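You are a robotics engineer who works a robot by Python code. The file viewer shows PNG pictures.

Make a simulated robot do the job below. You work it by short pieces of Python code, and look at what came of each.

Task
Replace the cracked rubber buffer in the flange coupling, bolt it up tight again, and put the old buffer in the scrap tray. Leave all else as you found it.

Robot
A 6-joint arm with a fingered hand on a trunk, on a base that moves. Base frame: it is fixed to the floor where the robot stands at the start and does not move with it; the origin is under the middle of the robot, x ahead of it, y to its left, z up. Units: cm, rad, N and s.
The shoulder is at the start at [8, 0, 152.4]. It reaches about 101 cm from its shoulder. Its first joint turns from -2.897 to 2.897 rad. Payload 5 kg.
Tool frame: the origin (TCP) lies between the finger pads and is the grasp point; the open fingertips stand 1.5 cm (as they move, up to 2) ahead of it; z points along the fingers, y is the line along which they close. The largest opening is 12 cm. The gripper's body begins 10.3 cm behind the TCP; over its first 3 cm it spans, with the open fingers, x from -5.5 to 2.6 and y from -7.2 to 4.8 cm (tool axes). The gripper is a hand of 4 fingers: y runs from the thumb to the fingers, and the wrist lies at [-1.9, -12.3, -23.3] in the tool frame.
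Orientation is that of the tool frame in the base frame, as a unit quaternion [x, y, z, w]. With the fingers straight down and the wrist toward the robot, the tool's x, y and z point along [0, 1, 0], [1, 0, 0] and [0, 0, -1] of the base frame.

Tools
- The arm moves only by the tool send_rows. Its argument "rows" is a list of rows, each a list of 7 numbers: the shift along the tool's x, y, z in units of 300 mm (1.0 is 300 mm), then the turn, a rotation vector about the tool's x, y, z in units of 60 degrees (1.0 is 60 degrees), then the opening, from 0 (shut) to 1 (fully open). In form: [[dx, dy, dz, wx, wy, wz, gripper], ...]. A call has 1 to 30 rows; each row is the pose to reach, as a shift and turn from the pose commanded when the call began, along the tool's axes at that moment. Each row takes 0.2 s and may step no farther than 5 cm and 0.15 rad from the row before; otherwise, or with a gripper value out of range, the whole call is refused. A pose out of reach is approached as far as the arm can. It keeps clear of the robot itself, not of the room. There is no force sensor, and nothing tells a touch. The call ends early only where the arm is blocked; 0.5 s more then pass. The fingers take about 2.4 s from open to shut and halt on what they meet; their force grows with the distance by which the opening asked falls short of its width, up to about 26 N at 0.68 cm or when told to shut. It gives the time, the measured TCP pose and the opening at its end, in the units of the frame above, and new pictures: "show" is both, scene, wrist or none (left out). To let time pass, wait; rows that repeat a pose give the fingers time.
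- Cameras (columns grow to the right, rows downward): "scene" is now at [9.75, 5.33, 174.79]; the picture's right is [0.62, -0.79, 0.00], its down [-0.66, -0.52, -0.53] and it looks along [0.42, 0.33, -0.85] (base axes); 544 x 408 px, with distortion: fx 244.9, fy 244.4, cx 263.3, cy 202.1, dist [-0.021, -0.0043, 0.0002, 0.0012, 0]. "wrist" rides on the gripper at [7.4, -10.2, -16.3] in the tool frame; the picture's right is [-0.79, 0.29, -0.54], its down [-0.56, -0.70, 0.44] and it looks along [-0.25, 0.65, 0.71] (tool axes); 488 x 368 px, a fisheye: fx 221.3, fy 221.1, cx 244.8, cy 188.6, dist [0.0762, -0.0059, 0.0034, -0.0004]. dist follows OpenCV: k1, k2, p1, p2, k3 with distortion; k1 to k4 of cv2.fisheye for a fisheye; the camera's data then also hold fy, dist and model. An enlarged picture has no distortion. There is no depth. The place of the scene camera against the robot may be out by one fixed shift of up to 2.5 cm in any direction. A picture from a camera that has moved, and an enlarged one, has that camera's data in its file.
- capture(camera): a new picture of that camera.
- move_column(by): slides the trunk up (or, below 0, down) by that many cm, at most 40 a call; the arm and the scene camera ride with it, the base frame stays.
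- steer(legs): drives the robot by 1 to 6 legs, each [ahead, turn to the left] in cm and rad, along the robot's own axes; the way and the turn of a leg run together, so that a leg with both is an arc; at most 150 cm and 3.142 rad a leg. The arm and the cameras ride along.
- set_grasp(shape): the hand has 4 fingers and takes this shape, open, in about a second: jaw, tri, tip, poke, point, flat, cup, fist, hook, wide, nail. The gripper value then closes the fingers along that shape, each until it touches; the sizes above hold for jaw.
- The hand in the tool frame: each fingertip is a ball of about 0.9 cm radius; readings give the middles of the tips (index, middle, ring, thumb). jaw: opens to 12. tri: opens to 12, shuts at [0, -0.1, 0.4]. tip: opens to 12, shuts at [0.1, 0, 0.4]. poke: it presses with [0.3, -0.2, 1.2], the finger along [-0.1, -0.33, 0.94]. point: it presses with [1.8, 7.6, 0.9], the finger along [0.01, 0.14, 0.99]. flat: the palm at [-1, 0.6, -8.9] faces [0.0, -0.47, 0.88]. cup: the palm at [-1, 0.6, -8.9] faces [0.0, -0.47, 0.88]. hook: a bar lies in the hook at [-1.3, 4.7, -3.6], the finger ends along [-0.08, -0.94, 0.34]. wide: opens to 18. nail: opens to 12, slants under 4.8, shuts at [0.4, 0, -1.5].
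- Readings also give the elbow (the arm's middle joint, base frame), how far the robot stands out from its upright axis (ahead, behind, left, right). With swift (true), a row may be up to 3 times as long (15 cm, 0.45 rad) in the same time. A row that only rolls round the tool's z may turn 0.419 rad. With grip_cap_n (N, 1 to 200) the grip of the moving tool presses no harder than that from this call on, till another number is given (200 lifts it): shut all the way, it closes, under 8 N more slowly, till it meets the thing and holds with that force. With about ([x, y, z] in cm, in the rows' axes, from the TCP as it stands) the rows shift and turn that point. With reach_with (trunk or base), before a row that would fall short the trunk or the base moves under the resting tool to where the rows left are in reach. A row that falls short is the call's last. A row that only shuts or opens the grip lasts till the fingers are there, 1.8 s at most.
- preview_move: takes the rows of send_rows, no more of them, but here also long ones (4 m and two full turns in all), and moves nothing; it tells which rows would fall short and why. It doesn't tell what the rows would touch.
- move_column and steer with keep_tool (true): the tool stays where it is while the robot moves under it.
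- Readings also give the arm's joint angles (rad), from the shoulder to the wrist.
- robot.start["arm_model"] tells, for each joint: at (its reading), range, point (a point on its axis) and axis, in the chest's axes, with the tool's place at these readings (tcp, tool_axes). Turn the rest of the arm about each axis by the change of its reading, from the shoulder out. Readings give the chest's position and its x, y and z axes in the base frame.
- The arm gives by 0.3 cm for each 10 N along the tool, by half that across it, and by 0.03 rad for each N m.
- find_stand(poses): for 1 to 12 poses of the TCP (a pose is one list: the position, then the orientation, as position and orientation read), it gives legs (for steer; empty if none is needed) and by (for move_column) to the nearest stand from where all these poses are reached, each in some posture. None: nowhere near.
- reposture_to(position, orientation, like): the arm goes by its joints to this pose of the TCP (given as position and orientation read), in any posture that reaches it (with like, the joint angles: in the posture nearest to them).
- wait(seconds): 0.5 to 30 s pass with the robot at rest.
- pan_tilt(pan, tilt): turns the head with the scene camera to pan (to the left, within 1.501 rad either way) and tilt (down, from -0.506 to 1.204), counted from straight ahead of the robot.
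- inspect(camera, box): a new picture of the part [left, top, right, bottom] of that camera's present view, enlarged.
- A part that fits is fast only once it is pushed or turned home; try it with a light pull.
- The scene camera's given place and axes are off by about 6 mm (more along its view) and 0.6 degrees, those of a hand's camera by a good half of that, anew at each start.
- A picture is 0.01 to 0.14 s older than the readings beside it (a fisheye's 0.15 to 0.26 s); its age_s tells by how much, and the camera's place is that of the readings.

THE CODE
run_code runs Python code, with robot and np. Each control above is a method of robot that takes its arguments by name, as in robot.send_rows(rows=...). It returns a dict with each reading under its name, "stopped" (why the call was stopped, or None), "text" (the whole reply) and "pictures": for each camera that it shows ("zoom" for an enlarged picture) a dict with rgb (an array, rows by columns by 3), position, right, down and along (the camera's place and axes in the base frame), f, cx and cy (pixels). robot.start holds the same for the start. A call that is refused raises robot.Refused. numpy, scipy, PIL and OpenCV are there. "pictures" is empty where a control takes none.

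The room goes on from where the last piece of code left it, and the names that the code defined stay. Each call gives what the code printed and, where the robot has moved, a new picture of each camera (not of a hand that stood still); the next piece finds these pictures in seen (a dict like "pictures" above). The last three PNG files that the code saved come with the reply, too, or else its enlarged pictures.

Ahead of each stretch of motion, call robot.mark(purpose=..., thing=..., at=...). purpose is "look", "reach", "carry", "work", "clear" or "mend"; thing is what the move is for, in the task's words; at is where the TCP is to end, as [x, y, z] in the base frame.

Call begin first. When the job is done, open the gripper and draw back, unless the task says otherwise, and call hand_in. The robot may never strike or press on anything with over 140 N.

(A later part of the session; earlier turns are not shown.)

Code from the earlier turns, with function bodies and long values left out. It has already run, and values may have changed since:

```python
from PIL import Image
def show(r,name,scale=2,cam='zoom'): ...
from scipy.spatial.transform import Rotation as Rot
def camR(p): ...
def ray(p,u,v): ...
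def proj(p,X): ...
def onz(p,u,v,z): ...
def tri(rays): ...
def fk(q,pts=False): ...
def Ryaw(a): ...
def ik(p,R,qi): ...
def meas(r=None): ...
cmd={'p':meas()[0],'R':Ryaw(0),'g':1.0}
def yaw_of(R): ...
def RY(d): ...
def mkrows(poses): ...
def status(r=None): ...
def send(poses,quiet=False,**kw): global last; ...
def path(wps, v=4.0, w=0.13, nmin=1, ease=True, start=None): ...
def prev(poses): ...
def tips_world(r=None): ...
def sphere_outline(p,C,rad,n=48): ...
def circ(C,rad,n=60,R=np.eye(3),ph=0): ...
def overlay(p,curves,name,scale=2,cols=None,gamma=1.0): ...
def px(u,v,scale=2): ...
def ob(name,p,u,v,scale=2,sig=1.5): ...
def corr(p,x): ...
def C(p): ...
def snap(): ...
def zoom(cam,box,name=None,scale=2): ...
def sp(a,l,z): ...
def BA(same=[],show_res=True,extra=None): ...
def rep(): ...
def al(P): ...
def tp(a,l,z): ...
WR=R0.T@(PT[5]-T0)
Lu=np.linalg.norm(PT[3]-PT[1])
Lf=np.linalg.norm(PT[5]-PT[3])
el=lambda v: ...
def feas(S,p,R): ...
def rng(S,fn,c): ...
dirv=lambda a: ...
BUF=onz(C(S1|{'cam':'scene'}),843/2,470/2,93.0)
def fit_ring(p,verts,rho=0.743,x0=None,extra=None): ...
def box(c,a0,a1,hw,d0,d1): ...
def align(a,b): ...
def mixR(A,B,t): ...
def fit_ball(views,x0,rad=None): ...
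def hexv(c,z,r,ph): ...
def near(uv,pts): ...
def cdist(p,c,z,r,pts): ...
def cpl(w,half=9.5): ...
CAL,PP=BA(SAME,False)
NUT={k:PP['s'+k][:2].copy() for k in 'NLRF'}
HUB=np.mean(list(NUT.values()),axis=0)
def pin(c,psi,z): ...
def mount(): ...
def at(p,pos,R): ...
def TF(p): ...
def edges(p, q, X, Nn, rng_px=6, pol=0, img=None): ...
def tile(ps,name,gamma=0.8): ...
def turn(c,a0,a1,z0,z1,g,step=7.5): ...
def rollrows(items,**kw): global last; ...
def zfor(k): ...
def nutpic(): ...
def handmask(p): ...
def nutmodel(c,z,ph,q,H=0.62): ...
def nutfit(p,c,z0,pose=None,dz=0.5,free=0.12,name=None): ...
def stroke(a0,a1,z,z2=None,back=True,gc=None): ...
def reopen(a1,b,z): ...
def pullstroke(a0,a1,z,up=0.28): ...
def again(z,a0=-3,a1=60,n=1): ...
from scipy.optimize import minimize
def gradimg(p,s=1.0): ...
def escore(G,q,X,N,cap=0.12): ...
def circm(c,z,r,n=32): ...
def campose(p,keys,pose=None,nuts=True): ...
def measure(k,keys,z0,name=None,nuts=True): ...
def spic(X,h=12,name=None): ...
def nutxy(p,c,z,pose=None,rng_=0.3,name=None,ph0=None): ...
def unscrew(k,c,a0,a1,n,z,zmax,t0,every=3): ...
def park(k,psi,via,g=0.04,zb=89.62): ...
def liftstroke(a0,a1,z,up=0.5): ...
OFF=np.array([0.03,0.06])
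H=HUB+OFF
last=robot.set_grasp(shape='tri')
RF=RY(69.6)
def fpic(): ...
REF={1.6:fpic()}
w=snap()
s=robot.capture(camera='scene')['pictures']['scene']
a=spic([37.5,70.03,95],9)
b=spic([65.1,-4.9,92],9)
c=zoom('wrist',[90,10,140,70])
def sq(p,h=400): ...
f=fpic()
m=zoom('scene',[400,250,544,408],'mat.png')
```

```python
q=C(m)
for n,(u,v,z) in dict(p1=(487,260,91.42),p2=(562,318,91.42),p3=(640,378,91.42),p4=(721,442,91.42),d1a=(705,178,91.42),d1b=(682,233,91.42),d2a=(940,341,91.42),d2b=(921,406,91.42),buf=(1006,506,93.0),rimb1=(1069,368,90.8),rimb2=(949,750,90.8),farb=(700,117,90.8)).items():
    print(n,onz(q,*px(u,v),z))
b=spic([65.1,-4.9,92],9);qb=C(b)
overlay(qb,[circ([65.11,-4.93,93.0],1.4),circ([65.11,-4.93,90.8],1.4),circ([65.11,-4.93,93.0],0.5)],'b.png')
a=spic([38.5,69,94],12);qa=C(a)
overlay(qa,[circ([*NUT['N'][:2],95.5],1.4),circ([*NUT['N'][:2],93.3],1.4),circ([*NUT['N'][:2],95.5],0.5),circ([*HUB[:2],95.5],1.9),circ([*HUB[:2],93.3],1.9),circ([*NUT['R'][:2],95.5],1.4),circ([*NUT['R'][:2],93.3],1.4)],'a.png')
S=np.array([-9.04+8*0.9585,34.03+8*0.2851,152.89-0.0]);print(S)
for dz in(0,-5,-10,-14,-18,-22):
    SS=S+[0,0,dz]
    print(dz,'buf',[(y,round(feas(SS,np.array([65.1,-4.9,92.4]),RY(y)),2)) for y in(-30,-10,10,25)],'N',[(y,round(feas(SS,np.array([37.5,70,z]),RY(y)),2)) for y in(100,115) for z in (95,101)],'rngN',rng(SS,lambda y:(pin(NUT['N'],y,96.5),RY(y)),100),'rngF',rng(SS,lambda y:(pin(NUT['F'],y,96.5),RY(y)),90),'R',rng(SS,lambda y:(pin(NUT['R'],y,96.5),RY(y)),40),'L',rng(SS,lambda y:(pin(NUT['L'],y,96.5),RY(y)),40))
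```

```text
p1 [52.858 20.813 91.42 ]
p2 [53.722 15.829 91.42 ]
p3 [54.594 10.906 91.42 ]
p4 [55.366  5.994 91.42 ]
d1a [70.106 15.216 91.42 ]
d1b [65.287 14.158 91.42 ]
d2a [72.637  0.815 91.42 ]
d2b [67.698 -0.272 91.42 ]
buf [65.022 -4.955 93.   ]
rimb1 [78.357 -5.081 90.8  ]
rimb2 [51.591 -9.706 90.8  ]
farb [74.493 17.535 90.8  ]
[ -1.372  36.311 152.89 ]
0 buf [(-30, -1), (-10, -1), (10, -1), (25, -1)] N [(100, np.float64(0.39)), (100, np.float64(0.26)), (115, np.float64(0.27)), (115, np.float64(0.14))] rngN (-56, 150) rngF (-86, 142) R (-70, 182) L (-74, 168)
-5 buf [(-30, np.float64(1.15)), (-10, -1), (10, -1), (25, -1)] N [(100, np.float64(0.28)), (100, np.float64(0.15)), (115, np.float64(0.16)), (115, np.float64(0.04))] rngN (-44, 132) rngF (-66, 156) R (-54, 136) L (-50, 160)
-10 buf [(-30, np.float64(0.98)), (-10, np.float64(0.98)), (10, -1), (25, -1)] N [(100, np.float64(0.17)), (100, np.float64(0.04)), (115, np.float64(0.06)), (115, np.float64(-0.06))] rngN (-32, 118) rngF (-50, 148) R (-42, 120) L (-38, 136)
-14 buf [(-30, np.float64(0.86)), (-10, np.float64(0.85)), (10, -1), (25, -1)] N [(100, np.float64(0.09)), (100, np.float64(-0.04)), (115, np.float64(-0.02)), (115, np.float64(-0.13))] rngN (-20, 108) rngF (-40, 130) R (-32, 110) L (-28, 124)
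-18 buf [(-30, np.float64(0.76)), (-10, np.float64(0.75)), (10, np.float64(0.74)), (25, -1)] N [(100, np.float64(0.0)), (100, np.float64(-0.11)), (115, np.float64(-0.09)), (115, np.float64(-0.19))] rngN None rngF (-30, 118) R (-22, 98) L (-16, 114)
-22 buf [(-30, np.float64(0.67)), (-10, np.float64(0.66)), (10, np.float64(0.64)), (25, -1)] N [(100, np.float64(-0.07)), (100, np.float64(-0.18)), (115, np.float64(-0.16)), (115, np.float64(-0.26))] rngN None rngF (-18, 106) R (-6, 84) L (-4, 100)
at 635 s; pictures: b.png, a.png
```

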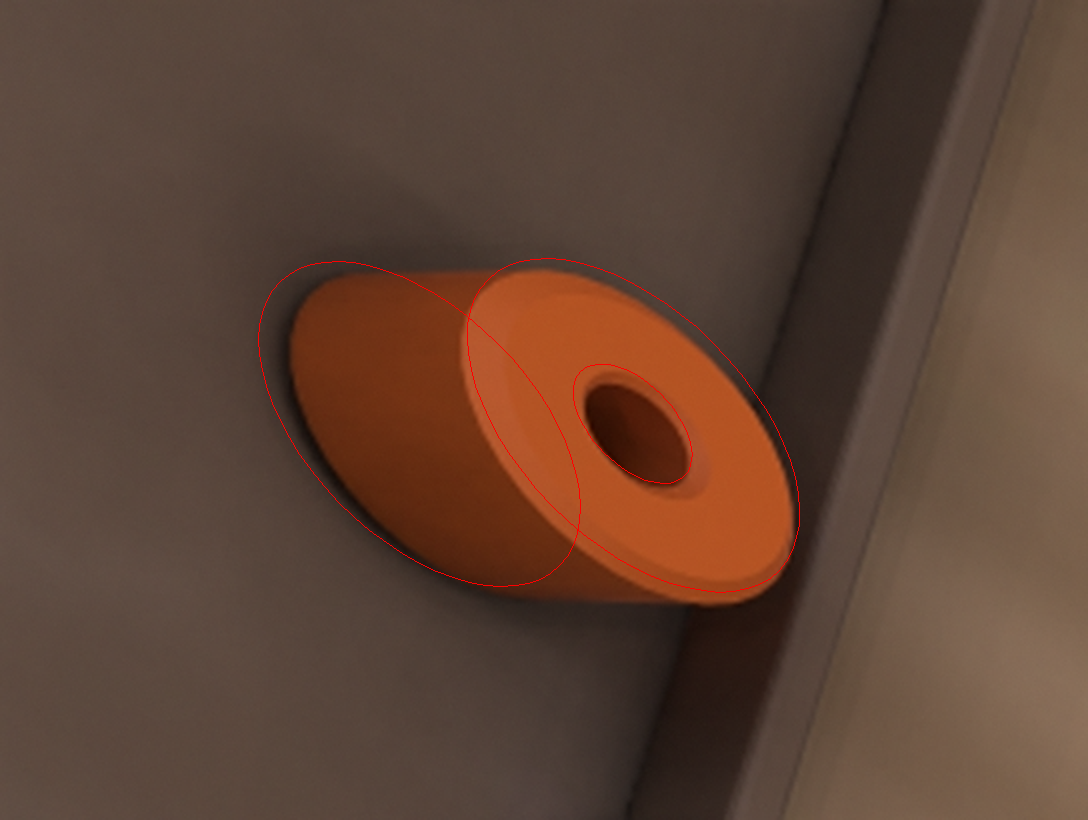

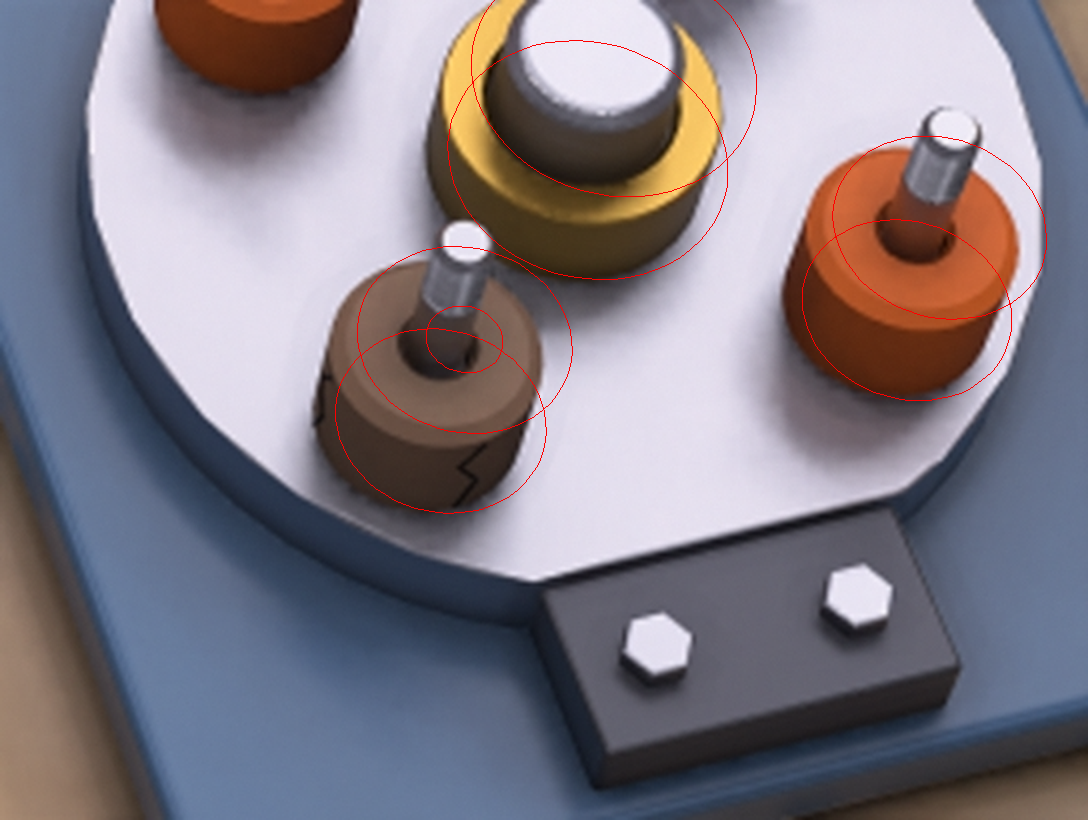

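```python
FB0=fpic(); WB0=snap()
cN=NUT['N'][:2]+OFF
robot.mark(purpose='clear',thing='top flange',at=[56,53,97.0])
send([(np.array([56,53,93.5]),RF,0.5)],quiet=True)
FB1=fpic()
robot.mark(purpose='reach',thing='cracked rubber buffer',at=[float(cN[0]),float(cN[1]),95.05])
P=path([((56,53,96.3),69.6,0.5),((53.5,55.5,99.8),76,0.46),((43,65,102),103,0.38),((*cN,100.3),114.5,0.36)],v=3.2)
send(P)
w=rep()
a=cpl(w)
tile([sq(FB0,500),sq(FB1,500)],'f.png')
Image.fromarray(w['rgb']).resize((976,736),Image.LANCZOS).save('w.png')
z=zoom('wrist',[195,180,295,280]);qz=at(z,cmd['p'],cmd['R'])
overlay(qz,[circ([*NUT['N'][:2],95.4],1.4),circ([*NUT['N'][:2],97.96],0.28),circ([*NUT['N'][:2],93.4],1.4),circ([*HUB[:2],95.4],1.9)],'a.png')
```

```text
t 640.3 pos [ 37.53  70.11 100.29] yaw 114.49 z-axis [-0.001 -0.004 -1.   ] err [-0.001  0.02  -0.01 ] grip 4.44 stopped None
tips [[1.1, 3.06, 0.48], [-1.21, 3.14, 0.34], [-3.29, -0.79, -6.67], [0.01, -3.2, 0.26]] cam-derived [ 37.428  70.115 100.56 ]
at 640 s; pictures: scene, wrist, f.png, w.png, a.png
```

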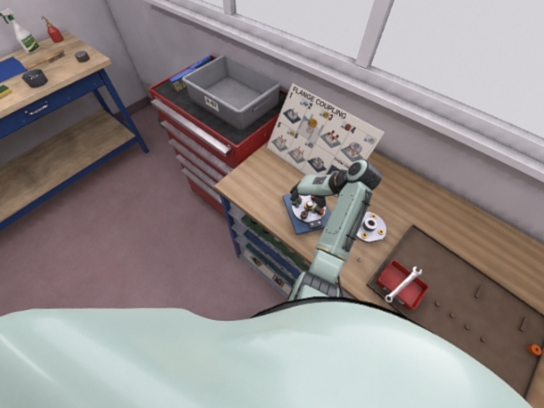

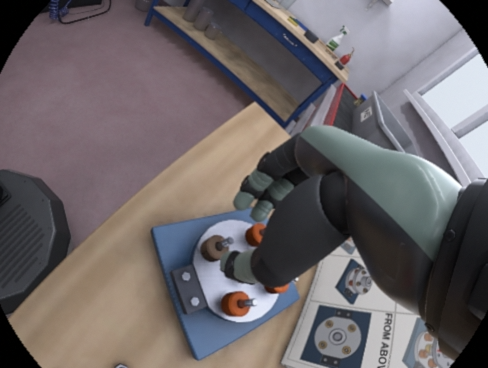

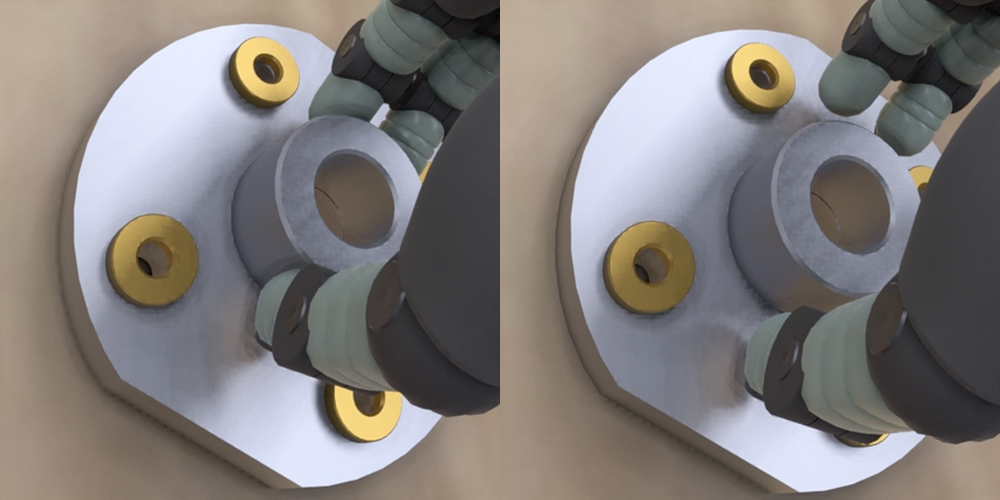

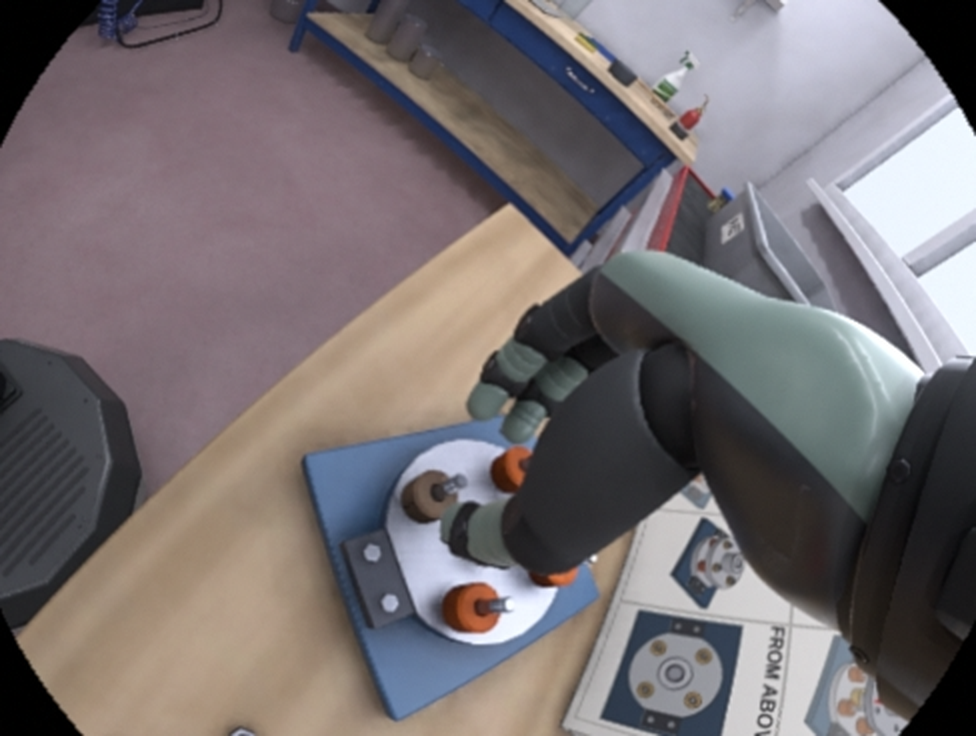

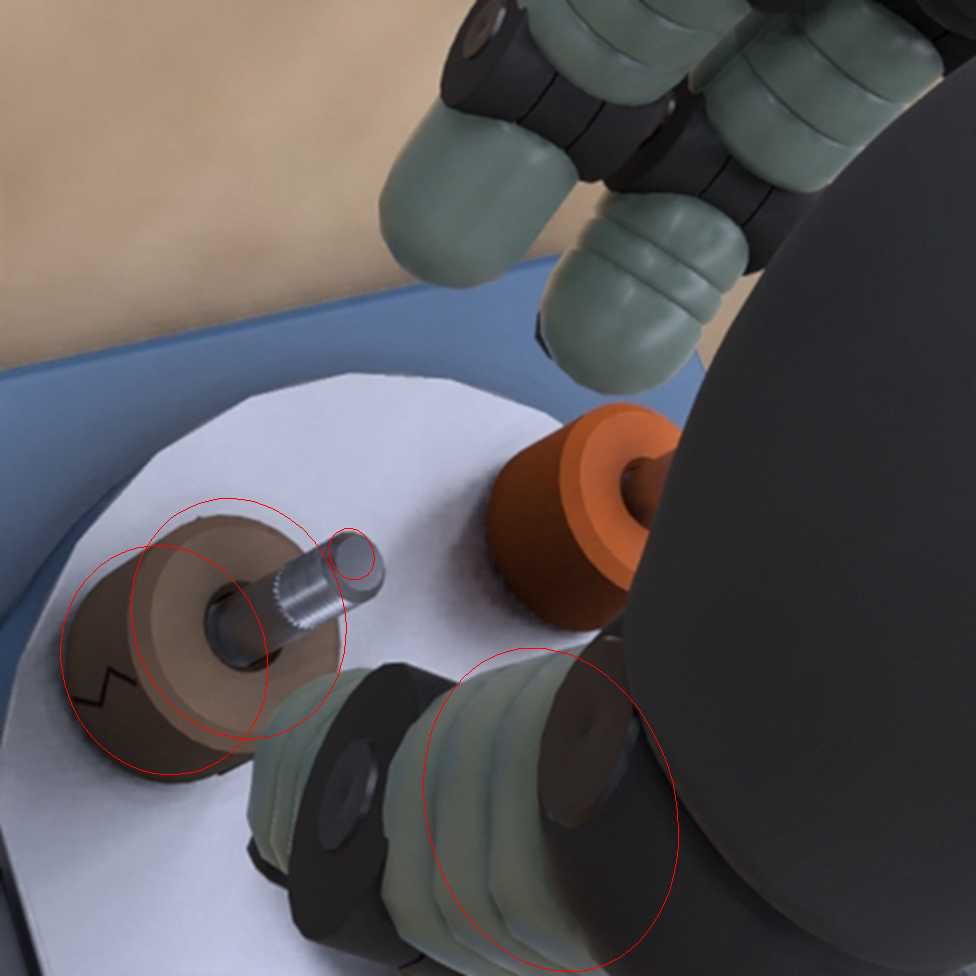

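```python
RN=RY(114.5)
send(path([((*cN,95.0),114.5,0.36)],v=2.5),quiet=True)
def bpic(): return zoom('wrist',[212,188,282,258])
B0=bpic()
send([(np.r_[cN,95.0],RN,0.0)],grip_cap_n=14)
B1=bpic();w=rep()
tile([B0,B1],'f.png')
```

```text
t 642.9 pos [37.42 70.04 95.07] yaw 114.49 z-axis [-0.001 -0.004 -1.   ] err [-0.111 -0.05   0.07 ] grip 2.01 stopped None
tips [[1.12, 1.73, 0.47], [-1.13, 1.65, 0.51], [-3.29, -0.79, -6.67], [0.01, -2.19, 0.31]] cam-derived [37.438 70.125 95.07 ]
at 643 s; pictures: scene, wrist, f.png
```

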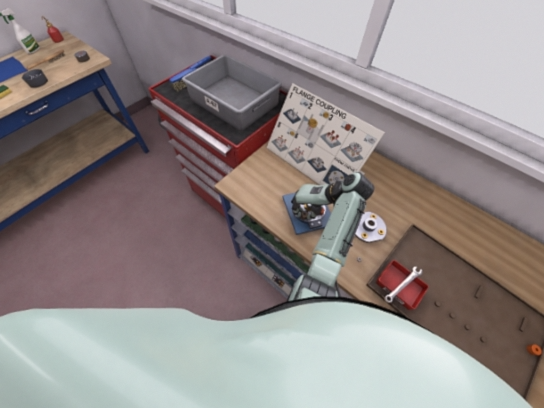

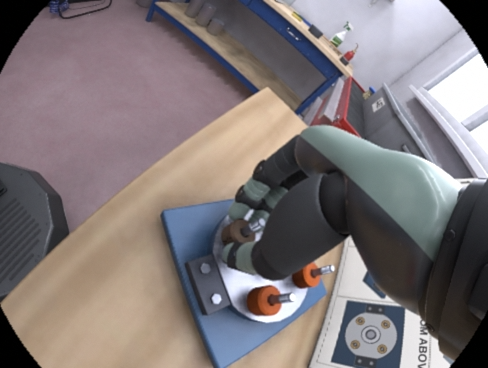

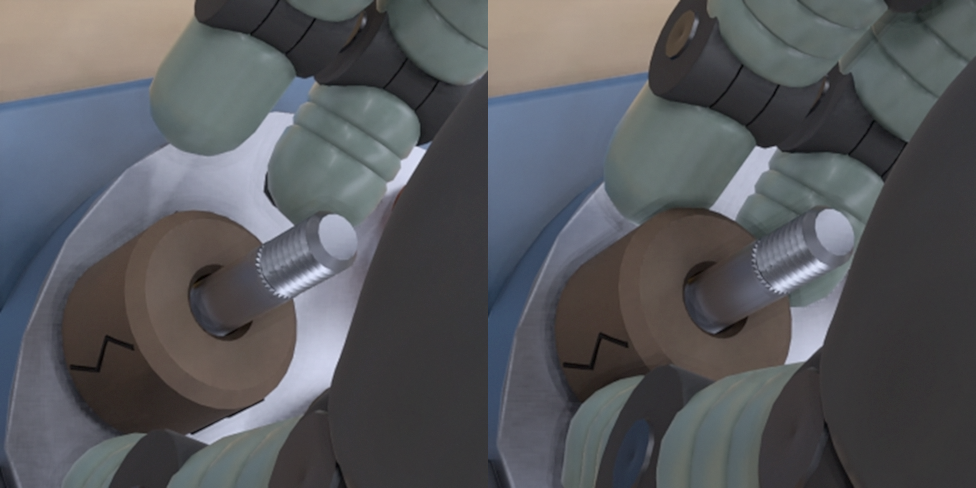

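```python
robot.mark(purpose='work',thing='cracked rubber buffer',at=[float(cN[0]),float(cN[1]),100.6])
send([(np.r_[cN,z],RN,0.0) for z in (95.3,95.9,96.8,97.8,98.8,99.7,100.3,100.6)])
B2=bpic();w=rep()
tile([B1,B2],'f.png')
for dz in(0,-10,-14,-18):
    SS=S+[0,0,dz]
    print(dz,'spanner tray',rng(SS,lambda y:(np.array([47.9,31.8,93.6]),RY(y)),0),'mat',rng(SS,lambda y:(np.array([56.1,8.0,89.9]),RY(y)),-30),'buf',rng(SS,lambda y:(np.array([65.05,-4.95,92.5]),RY(y)),-30),'old',rng(SS,lambda y:(np.array([59,25,92.5]),RY(y)),0))
```

```text
t 644.9 pos [ 37.53  70.19 100.62] yaw 114.49 z-axis [ 0.001 -0.004 -1.   ] err [-0.001  0.1    0.02 ] grip 1.96 stopped None
tips [[1.12, 1.73, 0.47], [-1.15, 1.66, 0.54], [-3.3, -0.44, -7.8], [0.08, -2.03, 0.33]] cam-derived [ 37.398  70.175 100.57 ]
0 spanner tray (-108, 110) mat (-114, 44) buf None old (-118, 78)
-10 spanner tray (-82, 76) mat (-140, 68) buf (-82, 0) old (-118, 104)
-14 spanner tray (-72, 66) mat (-148, 78) buf (-90, 8) old (-102, 114)
-18 spanner tray (-62, 54) mat (-122, 84) buf (-96, 14) old (-92, 82)
at 645 s; pictures: scene, wrist, f.png
```

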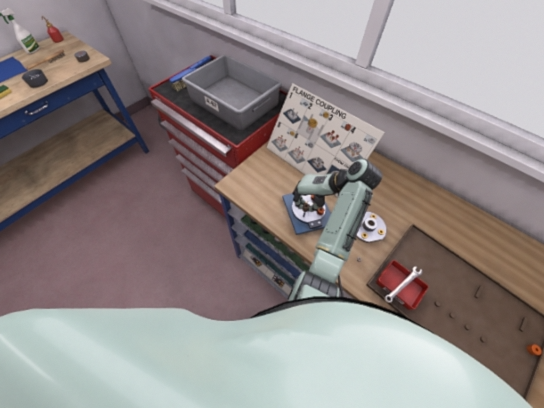

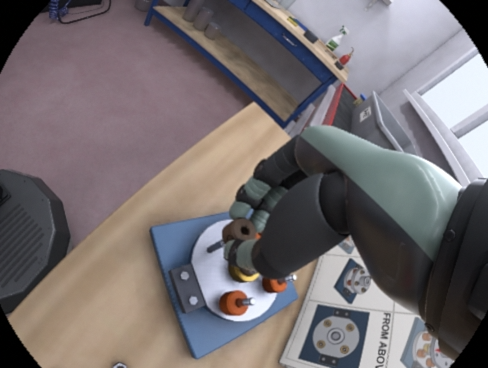

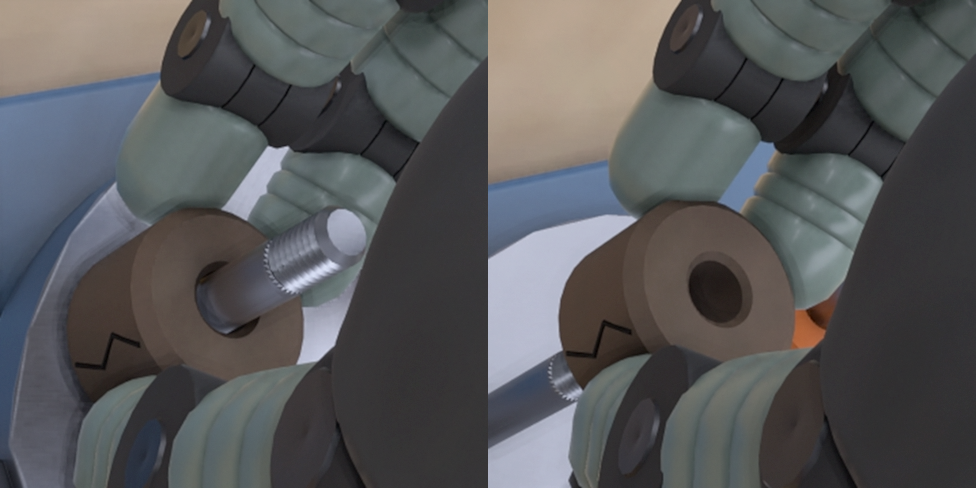

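```python
OLD=np.array([60.0,21.0])
P=path([((39,67,103),108,0.0),((50,46,109),60,0.0),((*OLD,111.3),12,0.0)],v=4.2,w=0.13)
print(min(feas(S,p,R) for p,R,g in P),len(P))
robot.mark(purpose='carry',thing='old buffer',at=[60,21,92.4])
send(P)
if not last['stopped']:
    r=robot.move_column(by=-17);last=r;print(r['text'])
    w=rep()
    B3=bpic();tile([B2,B3],'f.png')
```

```text
0.10194266254062212 16
t 648.7 pos [ 60.06  20.98 111.51] yaw 12.18 z-axis [ 0.001 -0.006 -1.   ] err [ 0.06 -0.02  0.21] grip 1.91 stopped None
time_s: 651.2
position: [60.12, 21.07, 94.6]
orientation: [0.628, 0.778, -0.002, 0.002]
grip_width: 1.91
shape: tri
fingertips: [[1.12, 1.73, 0.47], [-1.15, 1.68, 0.47], [-3.3, -0.44, -7.8], [0.04, -2.1, 0.32]]
joint angles: [0.663, 0.506, 0.0, 1.658, 0.335, -1.6, -0.48]
elbow: [20.31, 27.77, 101.94]
trunk travel left (down, up): [-63.8, 20.2]
robot x, y, heading: [-8.97, 34.11, 0.287]
stands out: [68.9, 29.6, 33.8, 38.7]
chest position: [-8.95, 34.08, 135.88]
chest axes: [[0.9585, 0.2851, 0.0001], [-0.2851, 0.9585, 0.0], [-0.0001, -0.0001, 1.0]]
head pan, tilt: [0.667, 1.007]
tips [[1.12, 1.73, 0.47], [-1.15, 1.68, 0.47], [-3.3, -0.44, -7.8], [0.04, -2.1, 0.32]] cam-derived [60.094 21.142 94.57 ]
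at 651 s; pictures: scene, wrist, f.png
```

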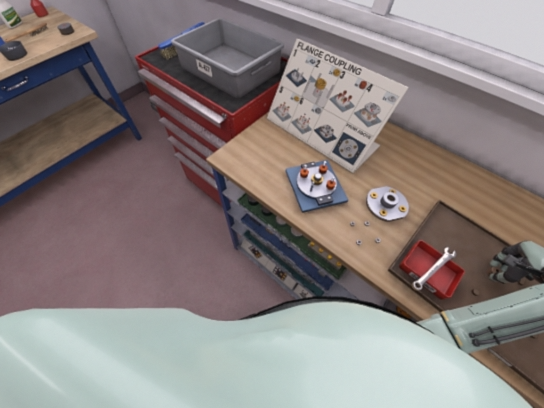

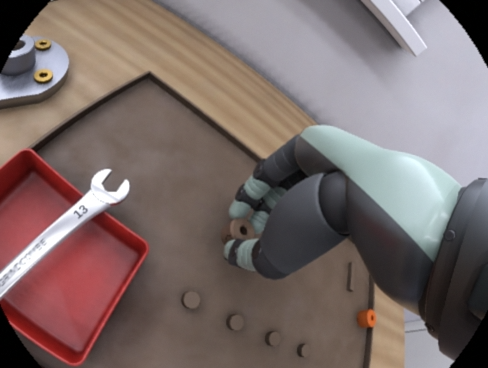

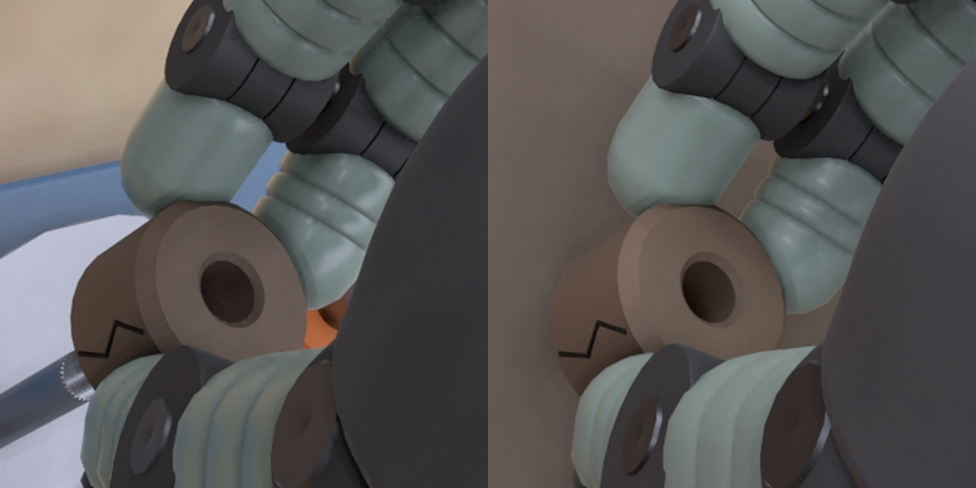

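```python
cmd['p']=np.array([60.05,21.05,94.45]);R12=cmd['R']
o=cmd['p'][:2].copy()
send([(np.r_[o,z],R12,0.0) for z in(93.6,92.8,92.4,92.3)])
B4=bpic()
robot.mark(purpose='clear',thing='old buffer',at=[60,21,95.5])
send([(np.r_[o,92.3],R12,0.34)]);B5=bpic()
tile([B3,B4,B5],'f.png')
S2=np.array(last['chest position'])+8*np.array(last['chest axes'][0])
P=path([((*o,95.0),12,0.34),((61,16,97),12,0.34),((64.4,-2,96.5),11,0.34),((65.03,-4.92,95.2),10,0.34)],v=3.6)
print([round(float(feas(S2,p,R)),2) for p,R,g in P], feas(S2,np.array([65.03,-4.92,92.4]),RY(10)))
prev(P+[(np.array([65.03,-4.92,92.4]),RY(10),0.34)])
```

```text
t 652.5 pos [60.09 21.07 92.7 ] yaw 12.02 z-axis [ 0.006 -0.005 -1.   ] err [0.04 0.02 0.4 ] grip 1.93 stopped None
t 653.9 pos [60.11 21.11 92.4 ] yaw 12.02 z-axis [ 0.003 -0.005 -1.   ] err [0.06 0.06 0.1 ] grip 4.31 stopped None
[0.38, 0.34, 0.34, 0.37, 0.4, 0.44, 0.49, 0.56, 0.64, 0.68] 0.7582288659674956
11 every row is in reach
fingertips at the last pose, as now bent (base frame): [[67.7, -3.3, 92.2], [68.2, -5.5, 92.2], [64.8, -8.2, 99.3], [62.0, -5.4, 92.2]]
at 654 s; pictures: scene, wrist, f.png
```

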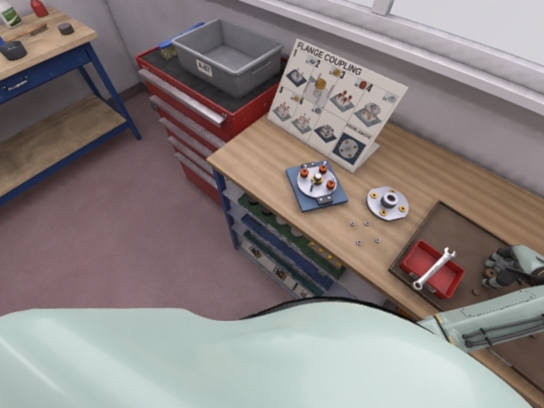

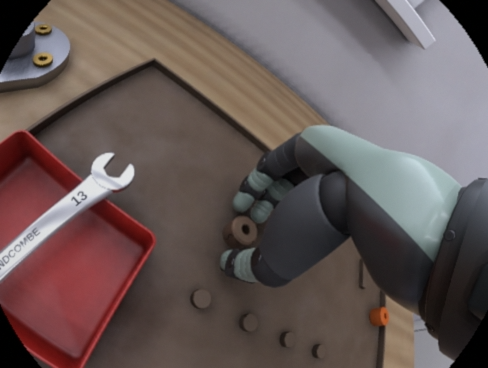

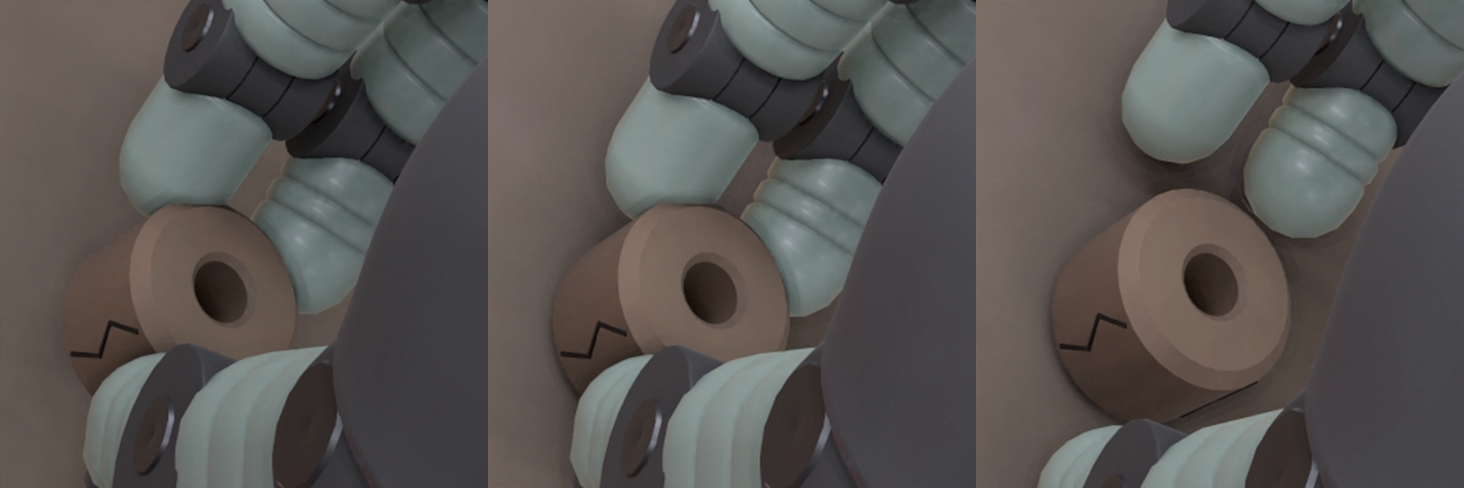

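```python
cmd['p']=cmd['p']+[0.03,0.03,0.12]
P=path([((*cmd['p'][:2],95.0),12,0.34),((61,16,97),12,0.34),((64.4,-2,96.8),11,0.34),((65.03,-4.92,95.4),10,0.34)],v=3.6)
robot.mark(purpose='reach',thing='new rubber buffer',at=[65.03,-4.92,92.7])
send(P);w=rep()
z=zoom('wrist',[195,185,285,275]);qz=at(z,cmd['p'],cmd['R'])
def buffit(p,c,ztop,pose=None,name=None,free_z=False):
    pos,R=pose or (cmd['p'],cmd['R']);q=at(p,pos,R)
    def f(x,G):
        X=[];N=[]
        for r_,z_ in((1.4,ztop-0.2),(0.47,ztop-0.12)):
            a,b=circm(x[:2],z_+(x[2] if free_z else 0),r_,40);X.append(a);N.append(b)
        return -escore(G,q,np.vstack(X),np.vstack(N),0.08)
    G=gradimg(p,2.5);x=min((np.r_[c+[a,b],0] for a in np.arange(-0.5,0.51,0.07) for b in np.arange(-0.5,0.51,0.07)),key=lambda x:f(x,G))
    G=gradimg(p,1.2);s=minimize(f,x,args=(G,),method='Nelder-Mead',options=dict(initial_simplex=x+np.r_[np.zeros((1,3)),0.03*np.eye(3)],xatol=0.003,fatol=1e-3));x=s.x
    if name: overlay(q,[circ([*x[:2],ztop-0.2],1.4),circ([*x[:2],ztop-0.12],0.47),circ([*x[:2],ztop-1.9],1.4)],name)
    return x[:2],round(-s.fun,2)
print(buffit(z,np.array([65.03,-4.92]),93.05,name='a.png'))
```

```text
t 656.5 pos [64.92 -4.81 95.28] yaw 9.98 z-axis [ 0.006 -0.002 -1.   ] err [-0.11  0.11 -0.12] grip 4.28 stopped None
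tips [[1.06, 2.85, 0.4], [-1.3, 3.08, 0.45], [-3.35, -0.77, -6.5], [0.09, -3.07, 0.24]] cam-derived [64.941 -4.728 95.24 ]
(array([65.373, -5.198]), np.float64(5.84))
at 656 s; pictures: scene, wrist, a.png
```

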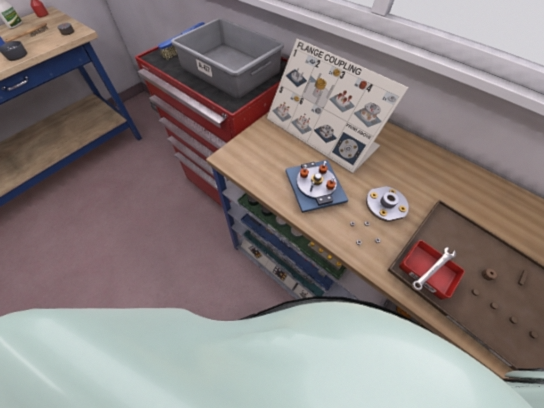

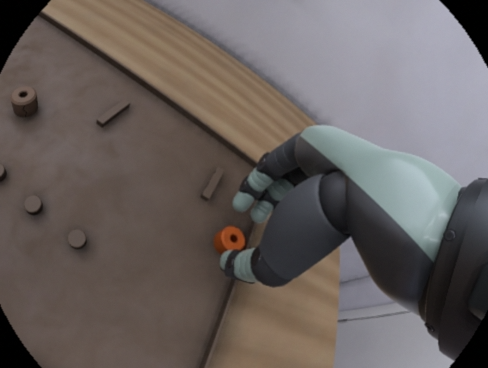

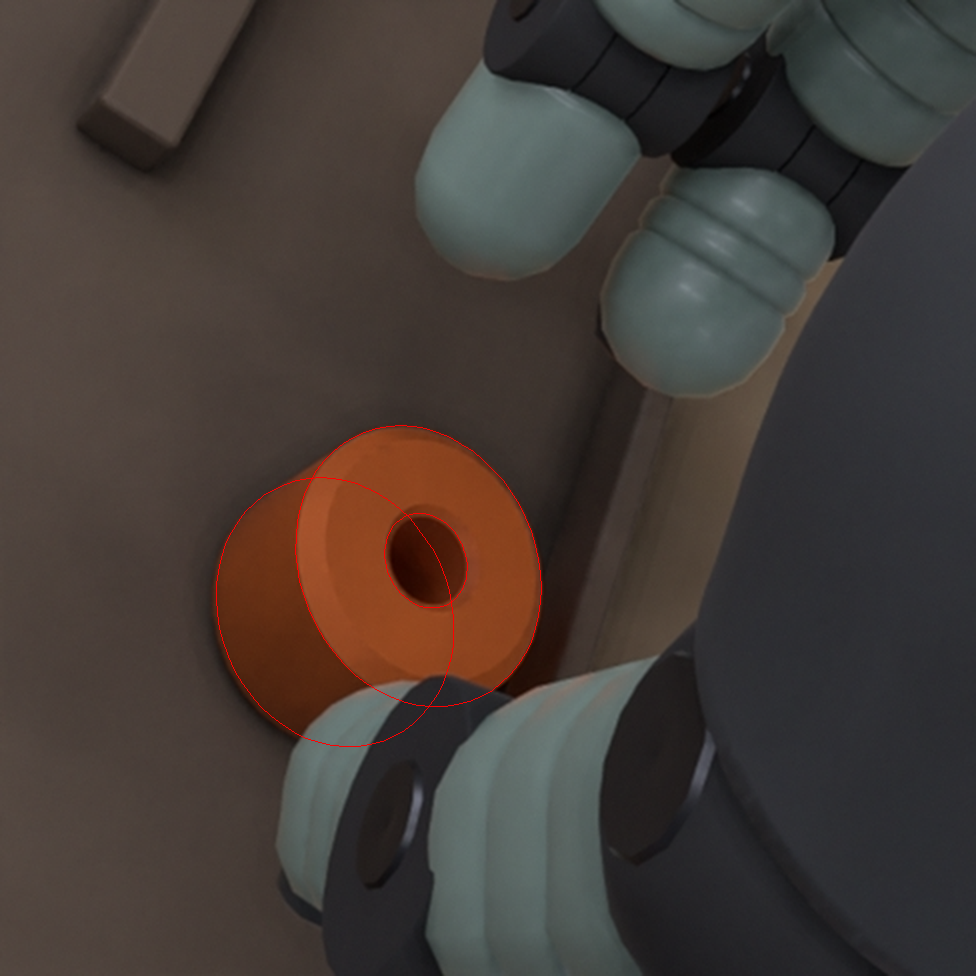

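```python
cb=np.array([65.28,-5.12])
lat=np.array([-np.sin(np.radians(10)),np.cos(np.radians(10))])
for u,v,zz in[(610,372,90.8),(549,562,90.8),(643,398,91.8),(560,660,91.8)]:
    X=onz(qz,*px(u,v),zz);print(X,(X[:2]-cb)@lat)
```

```text
[70.426 -6.609 90.8  ] -2.359686424059062
[67.779 -7.099 90.8  ] -2.3831684639849393
[69.653 -6.772 91.8  ] -2.3865405180748143
[66.254 -7.371 91.8  ] -2.385572204085703
at 656 s; pictures: none, as the robot has not moved
```

```python
g=cb+0.1*lat;R10=RY(10)
send(path([((*g,94.2),10,0.34),((*g,92.75),10,0.34)],v=1.5));B6=bpic()
send([(np.r_[g,92.75],R10,0.0)],grip_cap_n=14);B7=bpic();w=rep()
tile([B4,B6,B7],'f.png')
```

```text
t 658.2 pos [65.21 -4.98 92.84] yaw 9.98 z-axis [ 0.007 -0.004 -1.   ] err [-0.053  0.042  0.09 ] grip 4.28 stopped None
t 659.7 pos [65.22 -5.   92.87] yaw 9.98 z-axis [ 0.007 -0.004 -1.   ] err [-0.043  0.022  0.12 ] grip 2.35 stopped None
tips [[1.1, 1.96, 0.42], [-1.08, 2.08, 0.36], [-3.25, -0.84, -6.77], [-0.07, -1.85, 0.31]] cam-derived [65.071 -4.888 92.74 ]
at 660 s; pictures: scene, wrist, f.png
```

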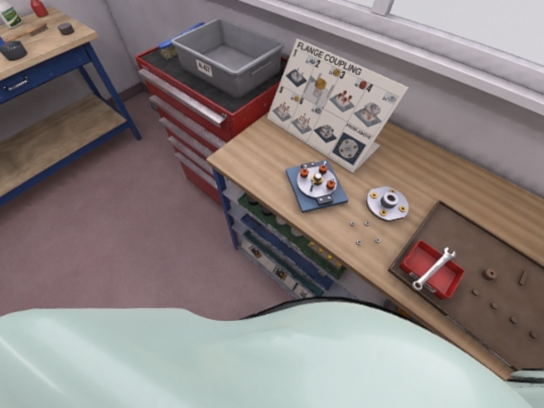

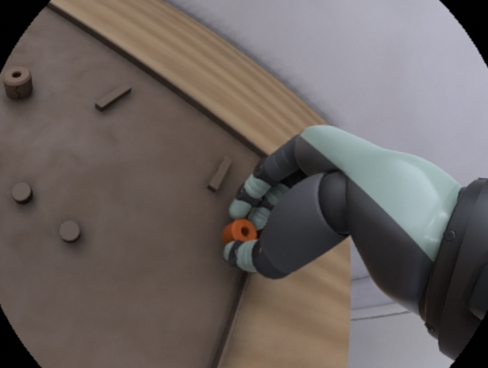

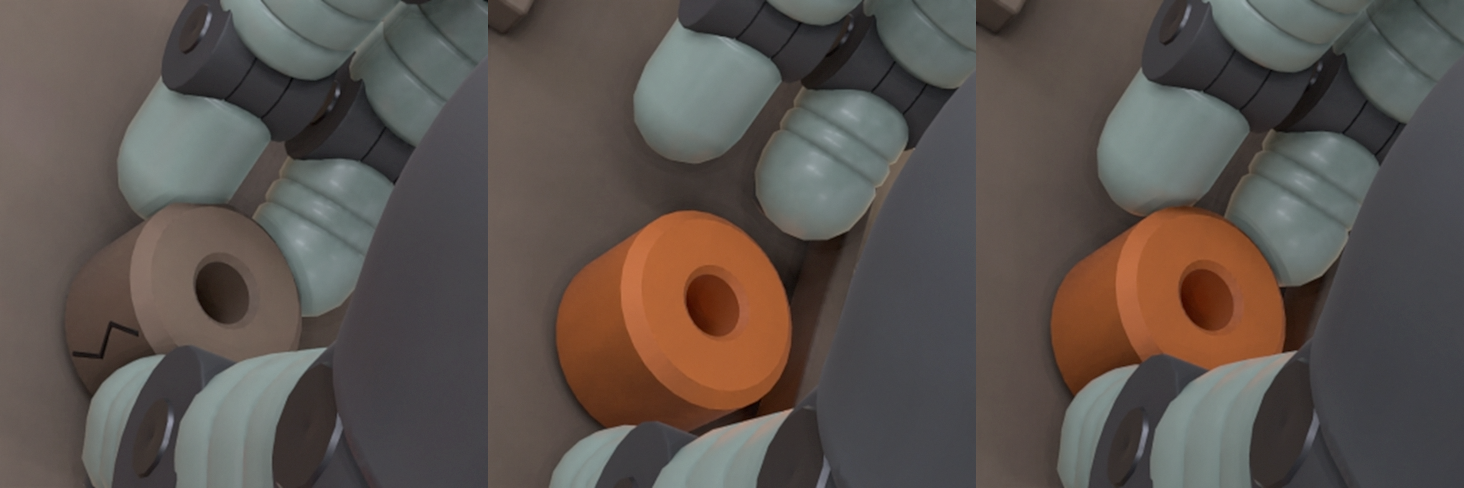

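```python
robot.mark(purpose='carry',thing='new rubber buffer',at=[float(cN[0]),float(cN[1]),95.0])
r=robot.move_column(by=17);last=r;print(r['text'])
B8=bpic();tile([B2,B7,B8],'f.png')
```

```text
time_s: 662.2
position: [65.19, -4.89, 109.73]
orientation: [0.643, 0.766, 0.001, 0.004]
grip_width: 2.21
shape: tri
fingertips: [[1.2, 1.83, 0.42], [-1.2, 1.99, 0.39], [-3.3, -0.46, -7.78], [0.03, -1.78, 0.33]]
joint angles: [0.981, 1.019, 0.0, 0.611, 0.511, -1.216, -0.949]
elbow: [27.09, 13.06, 134.79]
trunk travel left (down, up): [-80.8, 3.2]
robot x, y, heading: [-8.97, 34.11, 0.287]
stands out: [66.7, 29.6, 33.8, 64.8]
chest position: [-8.99, 33.99, 152.9]
chest axes: [[0.9585, 0.2851, -0.0002], [-0.2851, 0.9585, 0.0003], [0.0003, -0.0003, 1.0]]
head pan, tilt: [0.667, 1.007]
at 662 s; pictures: scene, wrist, f.png
```

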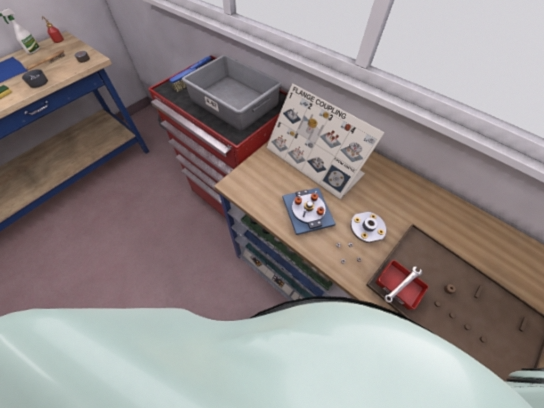

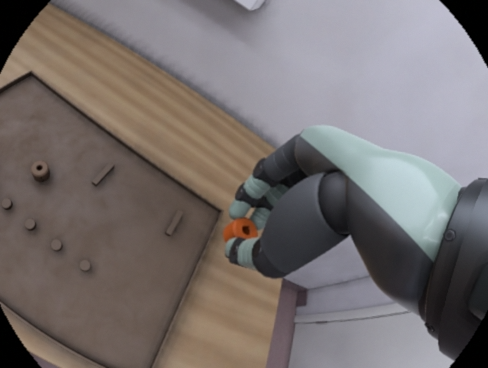

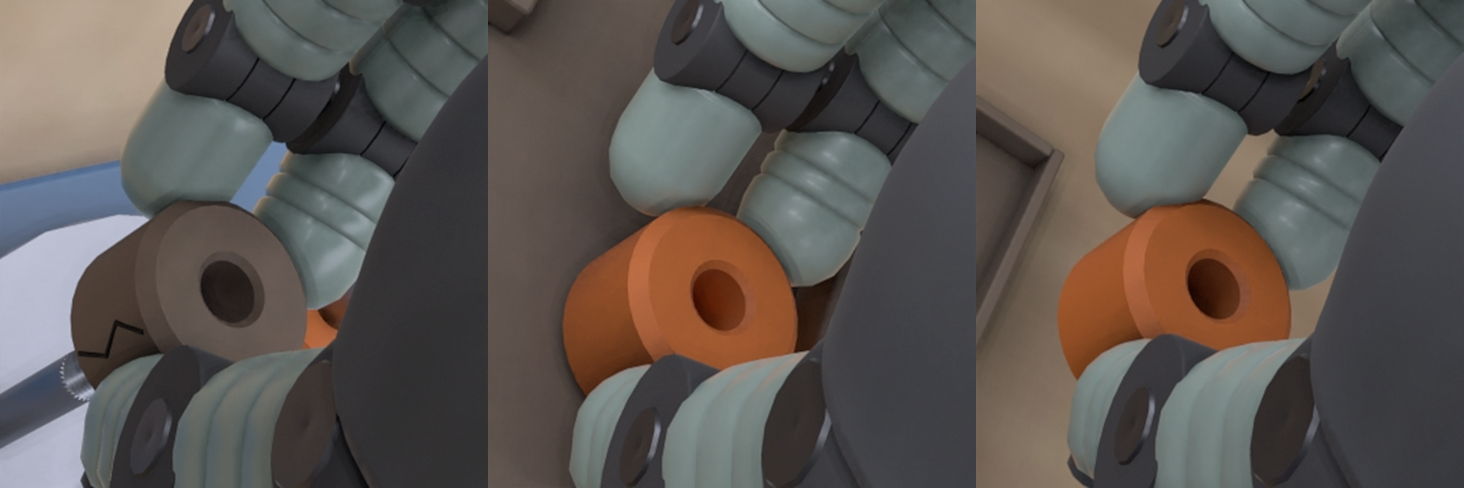

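```python
cmd['p']=np.array([65.2,-4.95,109.72])
P=path([((58,20,108),25,0.0),((47,50,104),75,0.0),((39,67,101.8),110,0.0),((*cN,100.5),114.5,0.0)],v=4.3,w=0.13)
print(min(feas(S,p,R) for p,R,g in P),len(P))
send(P);w=rep()
B9=bpic()
def bufpose(p,x0=None,name=None):
    q=TF(p)
    def curves(x):
        Rb=Rot.from_rotvec([x[3],x[4],0]).as_matrix();ax=Rb[:,2];c=x[:3]
        return [(c+ax*0.2,1.4),(c,1.2),(c,0.58),(c+ax*0.11,0.475),(c+ax*2.0,1.4)],Rb
    def f(x,G):
        cs,Rb=curves(x);X=np.vstack([circ(c,r,50,Rb) for c,r in cs]);N=np.vstack([circ(c,r+0.05,50,Rb) for c,r in cs])
        keep=np.ones(len(X),bool);v=X[-51:]-cs[-1][0];keep[-51:]=(v@(q['position']-cs[-1][0])*np.array(1))>0
        return -escore(G,q,X[keep],N[keep],0.05)
    x=np.array([0,0,-0.5,0,0.]) if x0 is None else x0
    for s in(3,1.8,1.1):
        G=gradimg(p,s);x=minimize(f,x,args=(G,),method='Nelder-Mead',options=dict(initial_simplex=x+np.r_[np.zeros((1,5)),np.diag([.05,.05,.08,.04,.04])],xatol=0.002,fatol=1e-4,maxfev=1500)).x
    cs,Rb=curves(x)
    if name: overlay(q,[circ(c,r,50,Rb) for c,r in cs],name)
    print('top',x[:3],'tilt deg',np.degrees(x[3:]),'bottom',x[:3]+Rb[:,2]*2.2,'score %.2f'%-f(x,G));return x
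bufpose(B0);bufpose(B1,name='a.png');bufpose(B2);xb=bufpose(B9,name='b.png')
w=zoom('wrist',[185,195,285,325]);qw=at(w,cmd['p'],cmd['R'])
overlay(qw,[circ([*NUT[k][:2],97.96],0.28) for k in 'NR']+[circ([*NUT['N'][:2],z_],0.4) for z_ in(93.2,95,96.8)],'c.png')
```

```text
0.12113475614576275 21
t 667.0 pos [ 37.41  69.8  100.12] yaw 114.82 z-axis [ 0.006 -0.007 -1.   ] err [-0.121 -0.29  -0.38 ] grip 2.18 stopped None
tips [[1.09, 1.71, 0.38], [-1.2, 1.99, 0.39], [-3.3, -0.46, -7.78], [0.07, -1.89, 0.26]] cam-derived [ 37.308  70.115 100.25 ]
top [ 0.022 -0.077 -0.13 ] tilt deg [ 1.253 -0.543] bottom [ 0.001 -0.126  2.07 ] score 8.48
top [-0.012  0.009 -0.183] tilt deg [-0.475  0.098] bottom [-0.008  0.027  2.017] score 7.69
top [-0.103  0.279  0.007] tilt deg [ 1.431 -0.742] bottom [-0.132  0.224  2.206] score 8.53
top [-0.369  0.491  0.217] tilt deg [0.917 0.368] bottom [-0.355  0.456  2.417] score 8.68
at 667 s; pictures: scene, wrist, a.png, b.png, c.png
```

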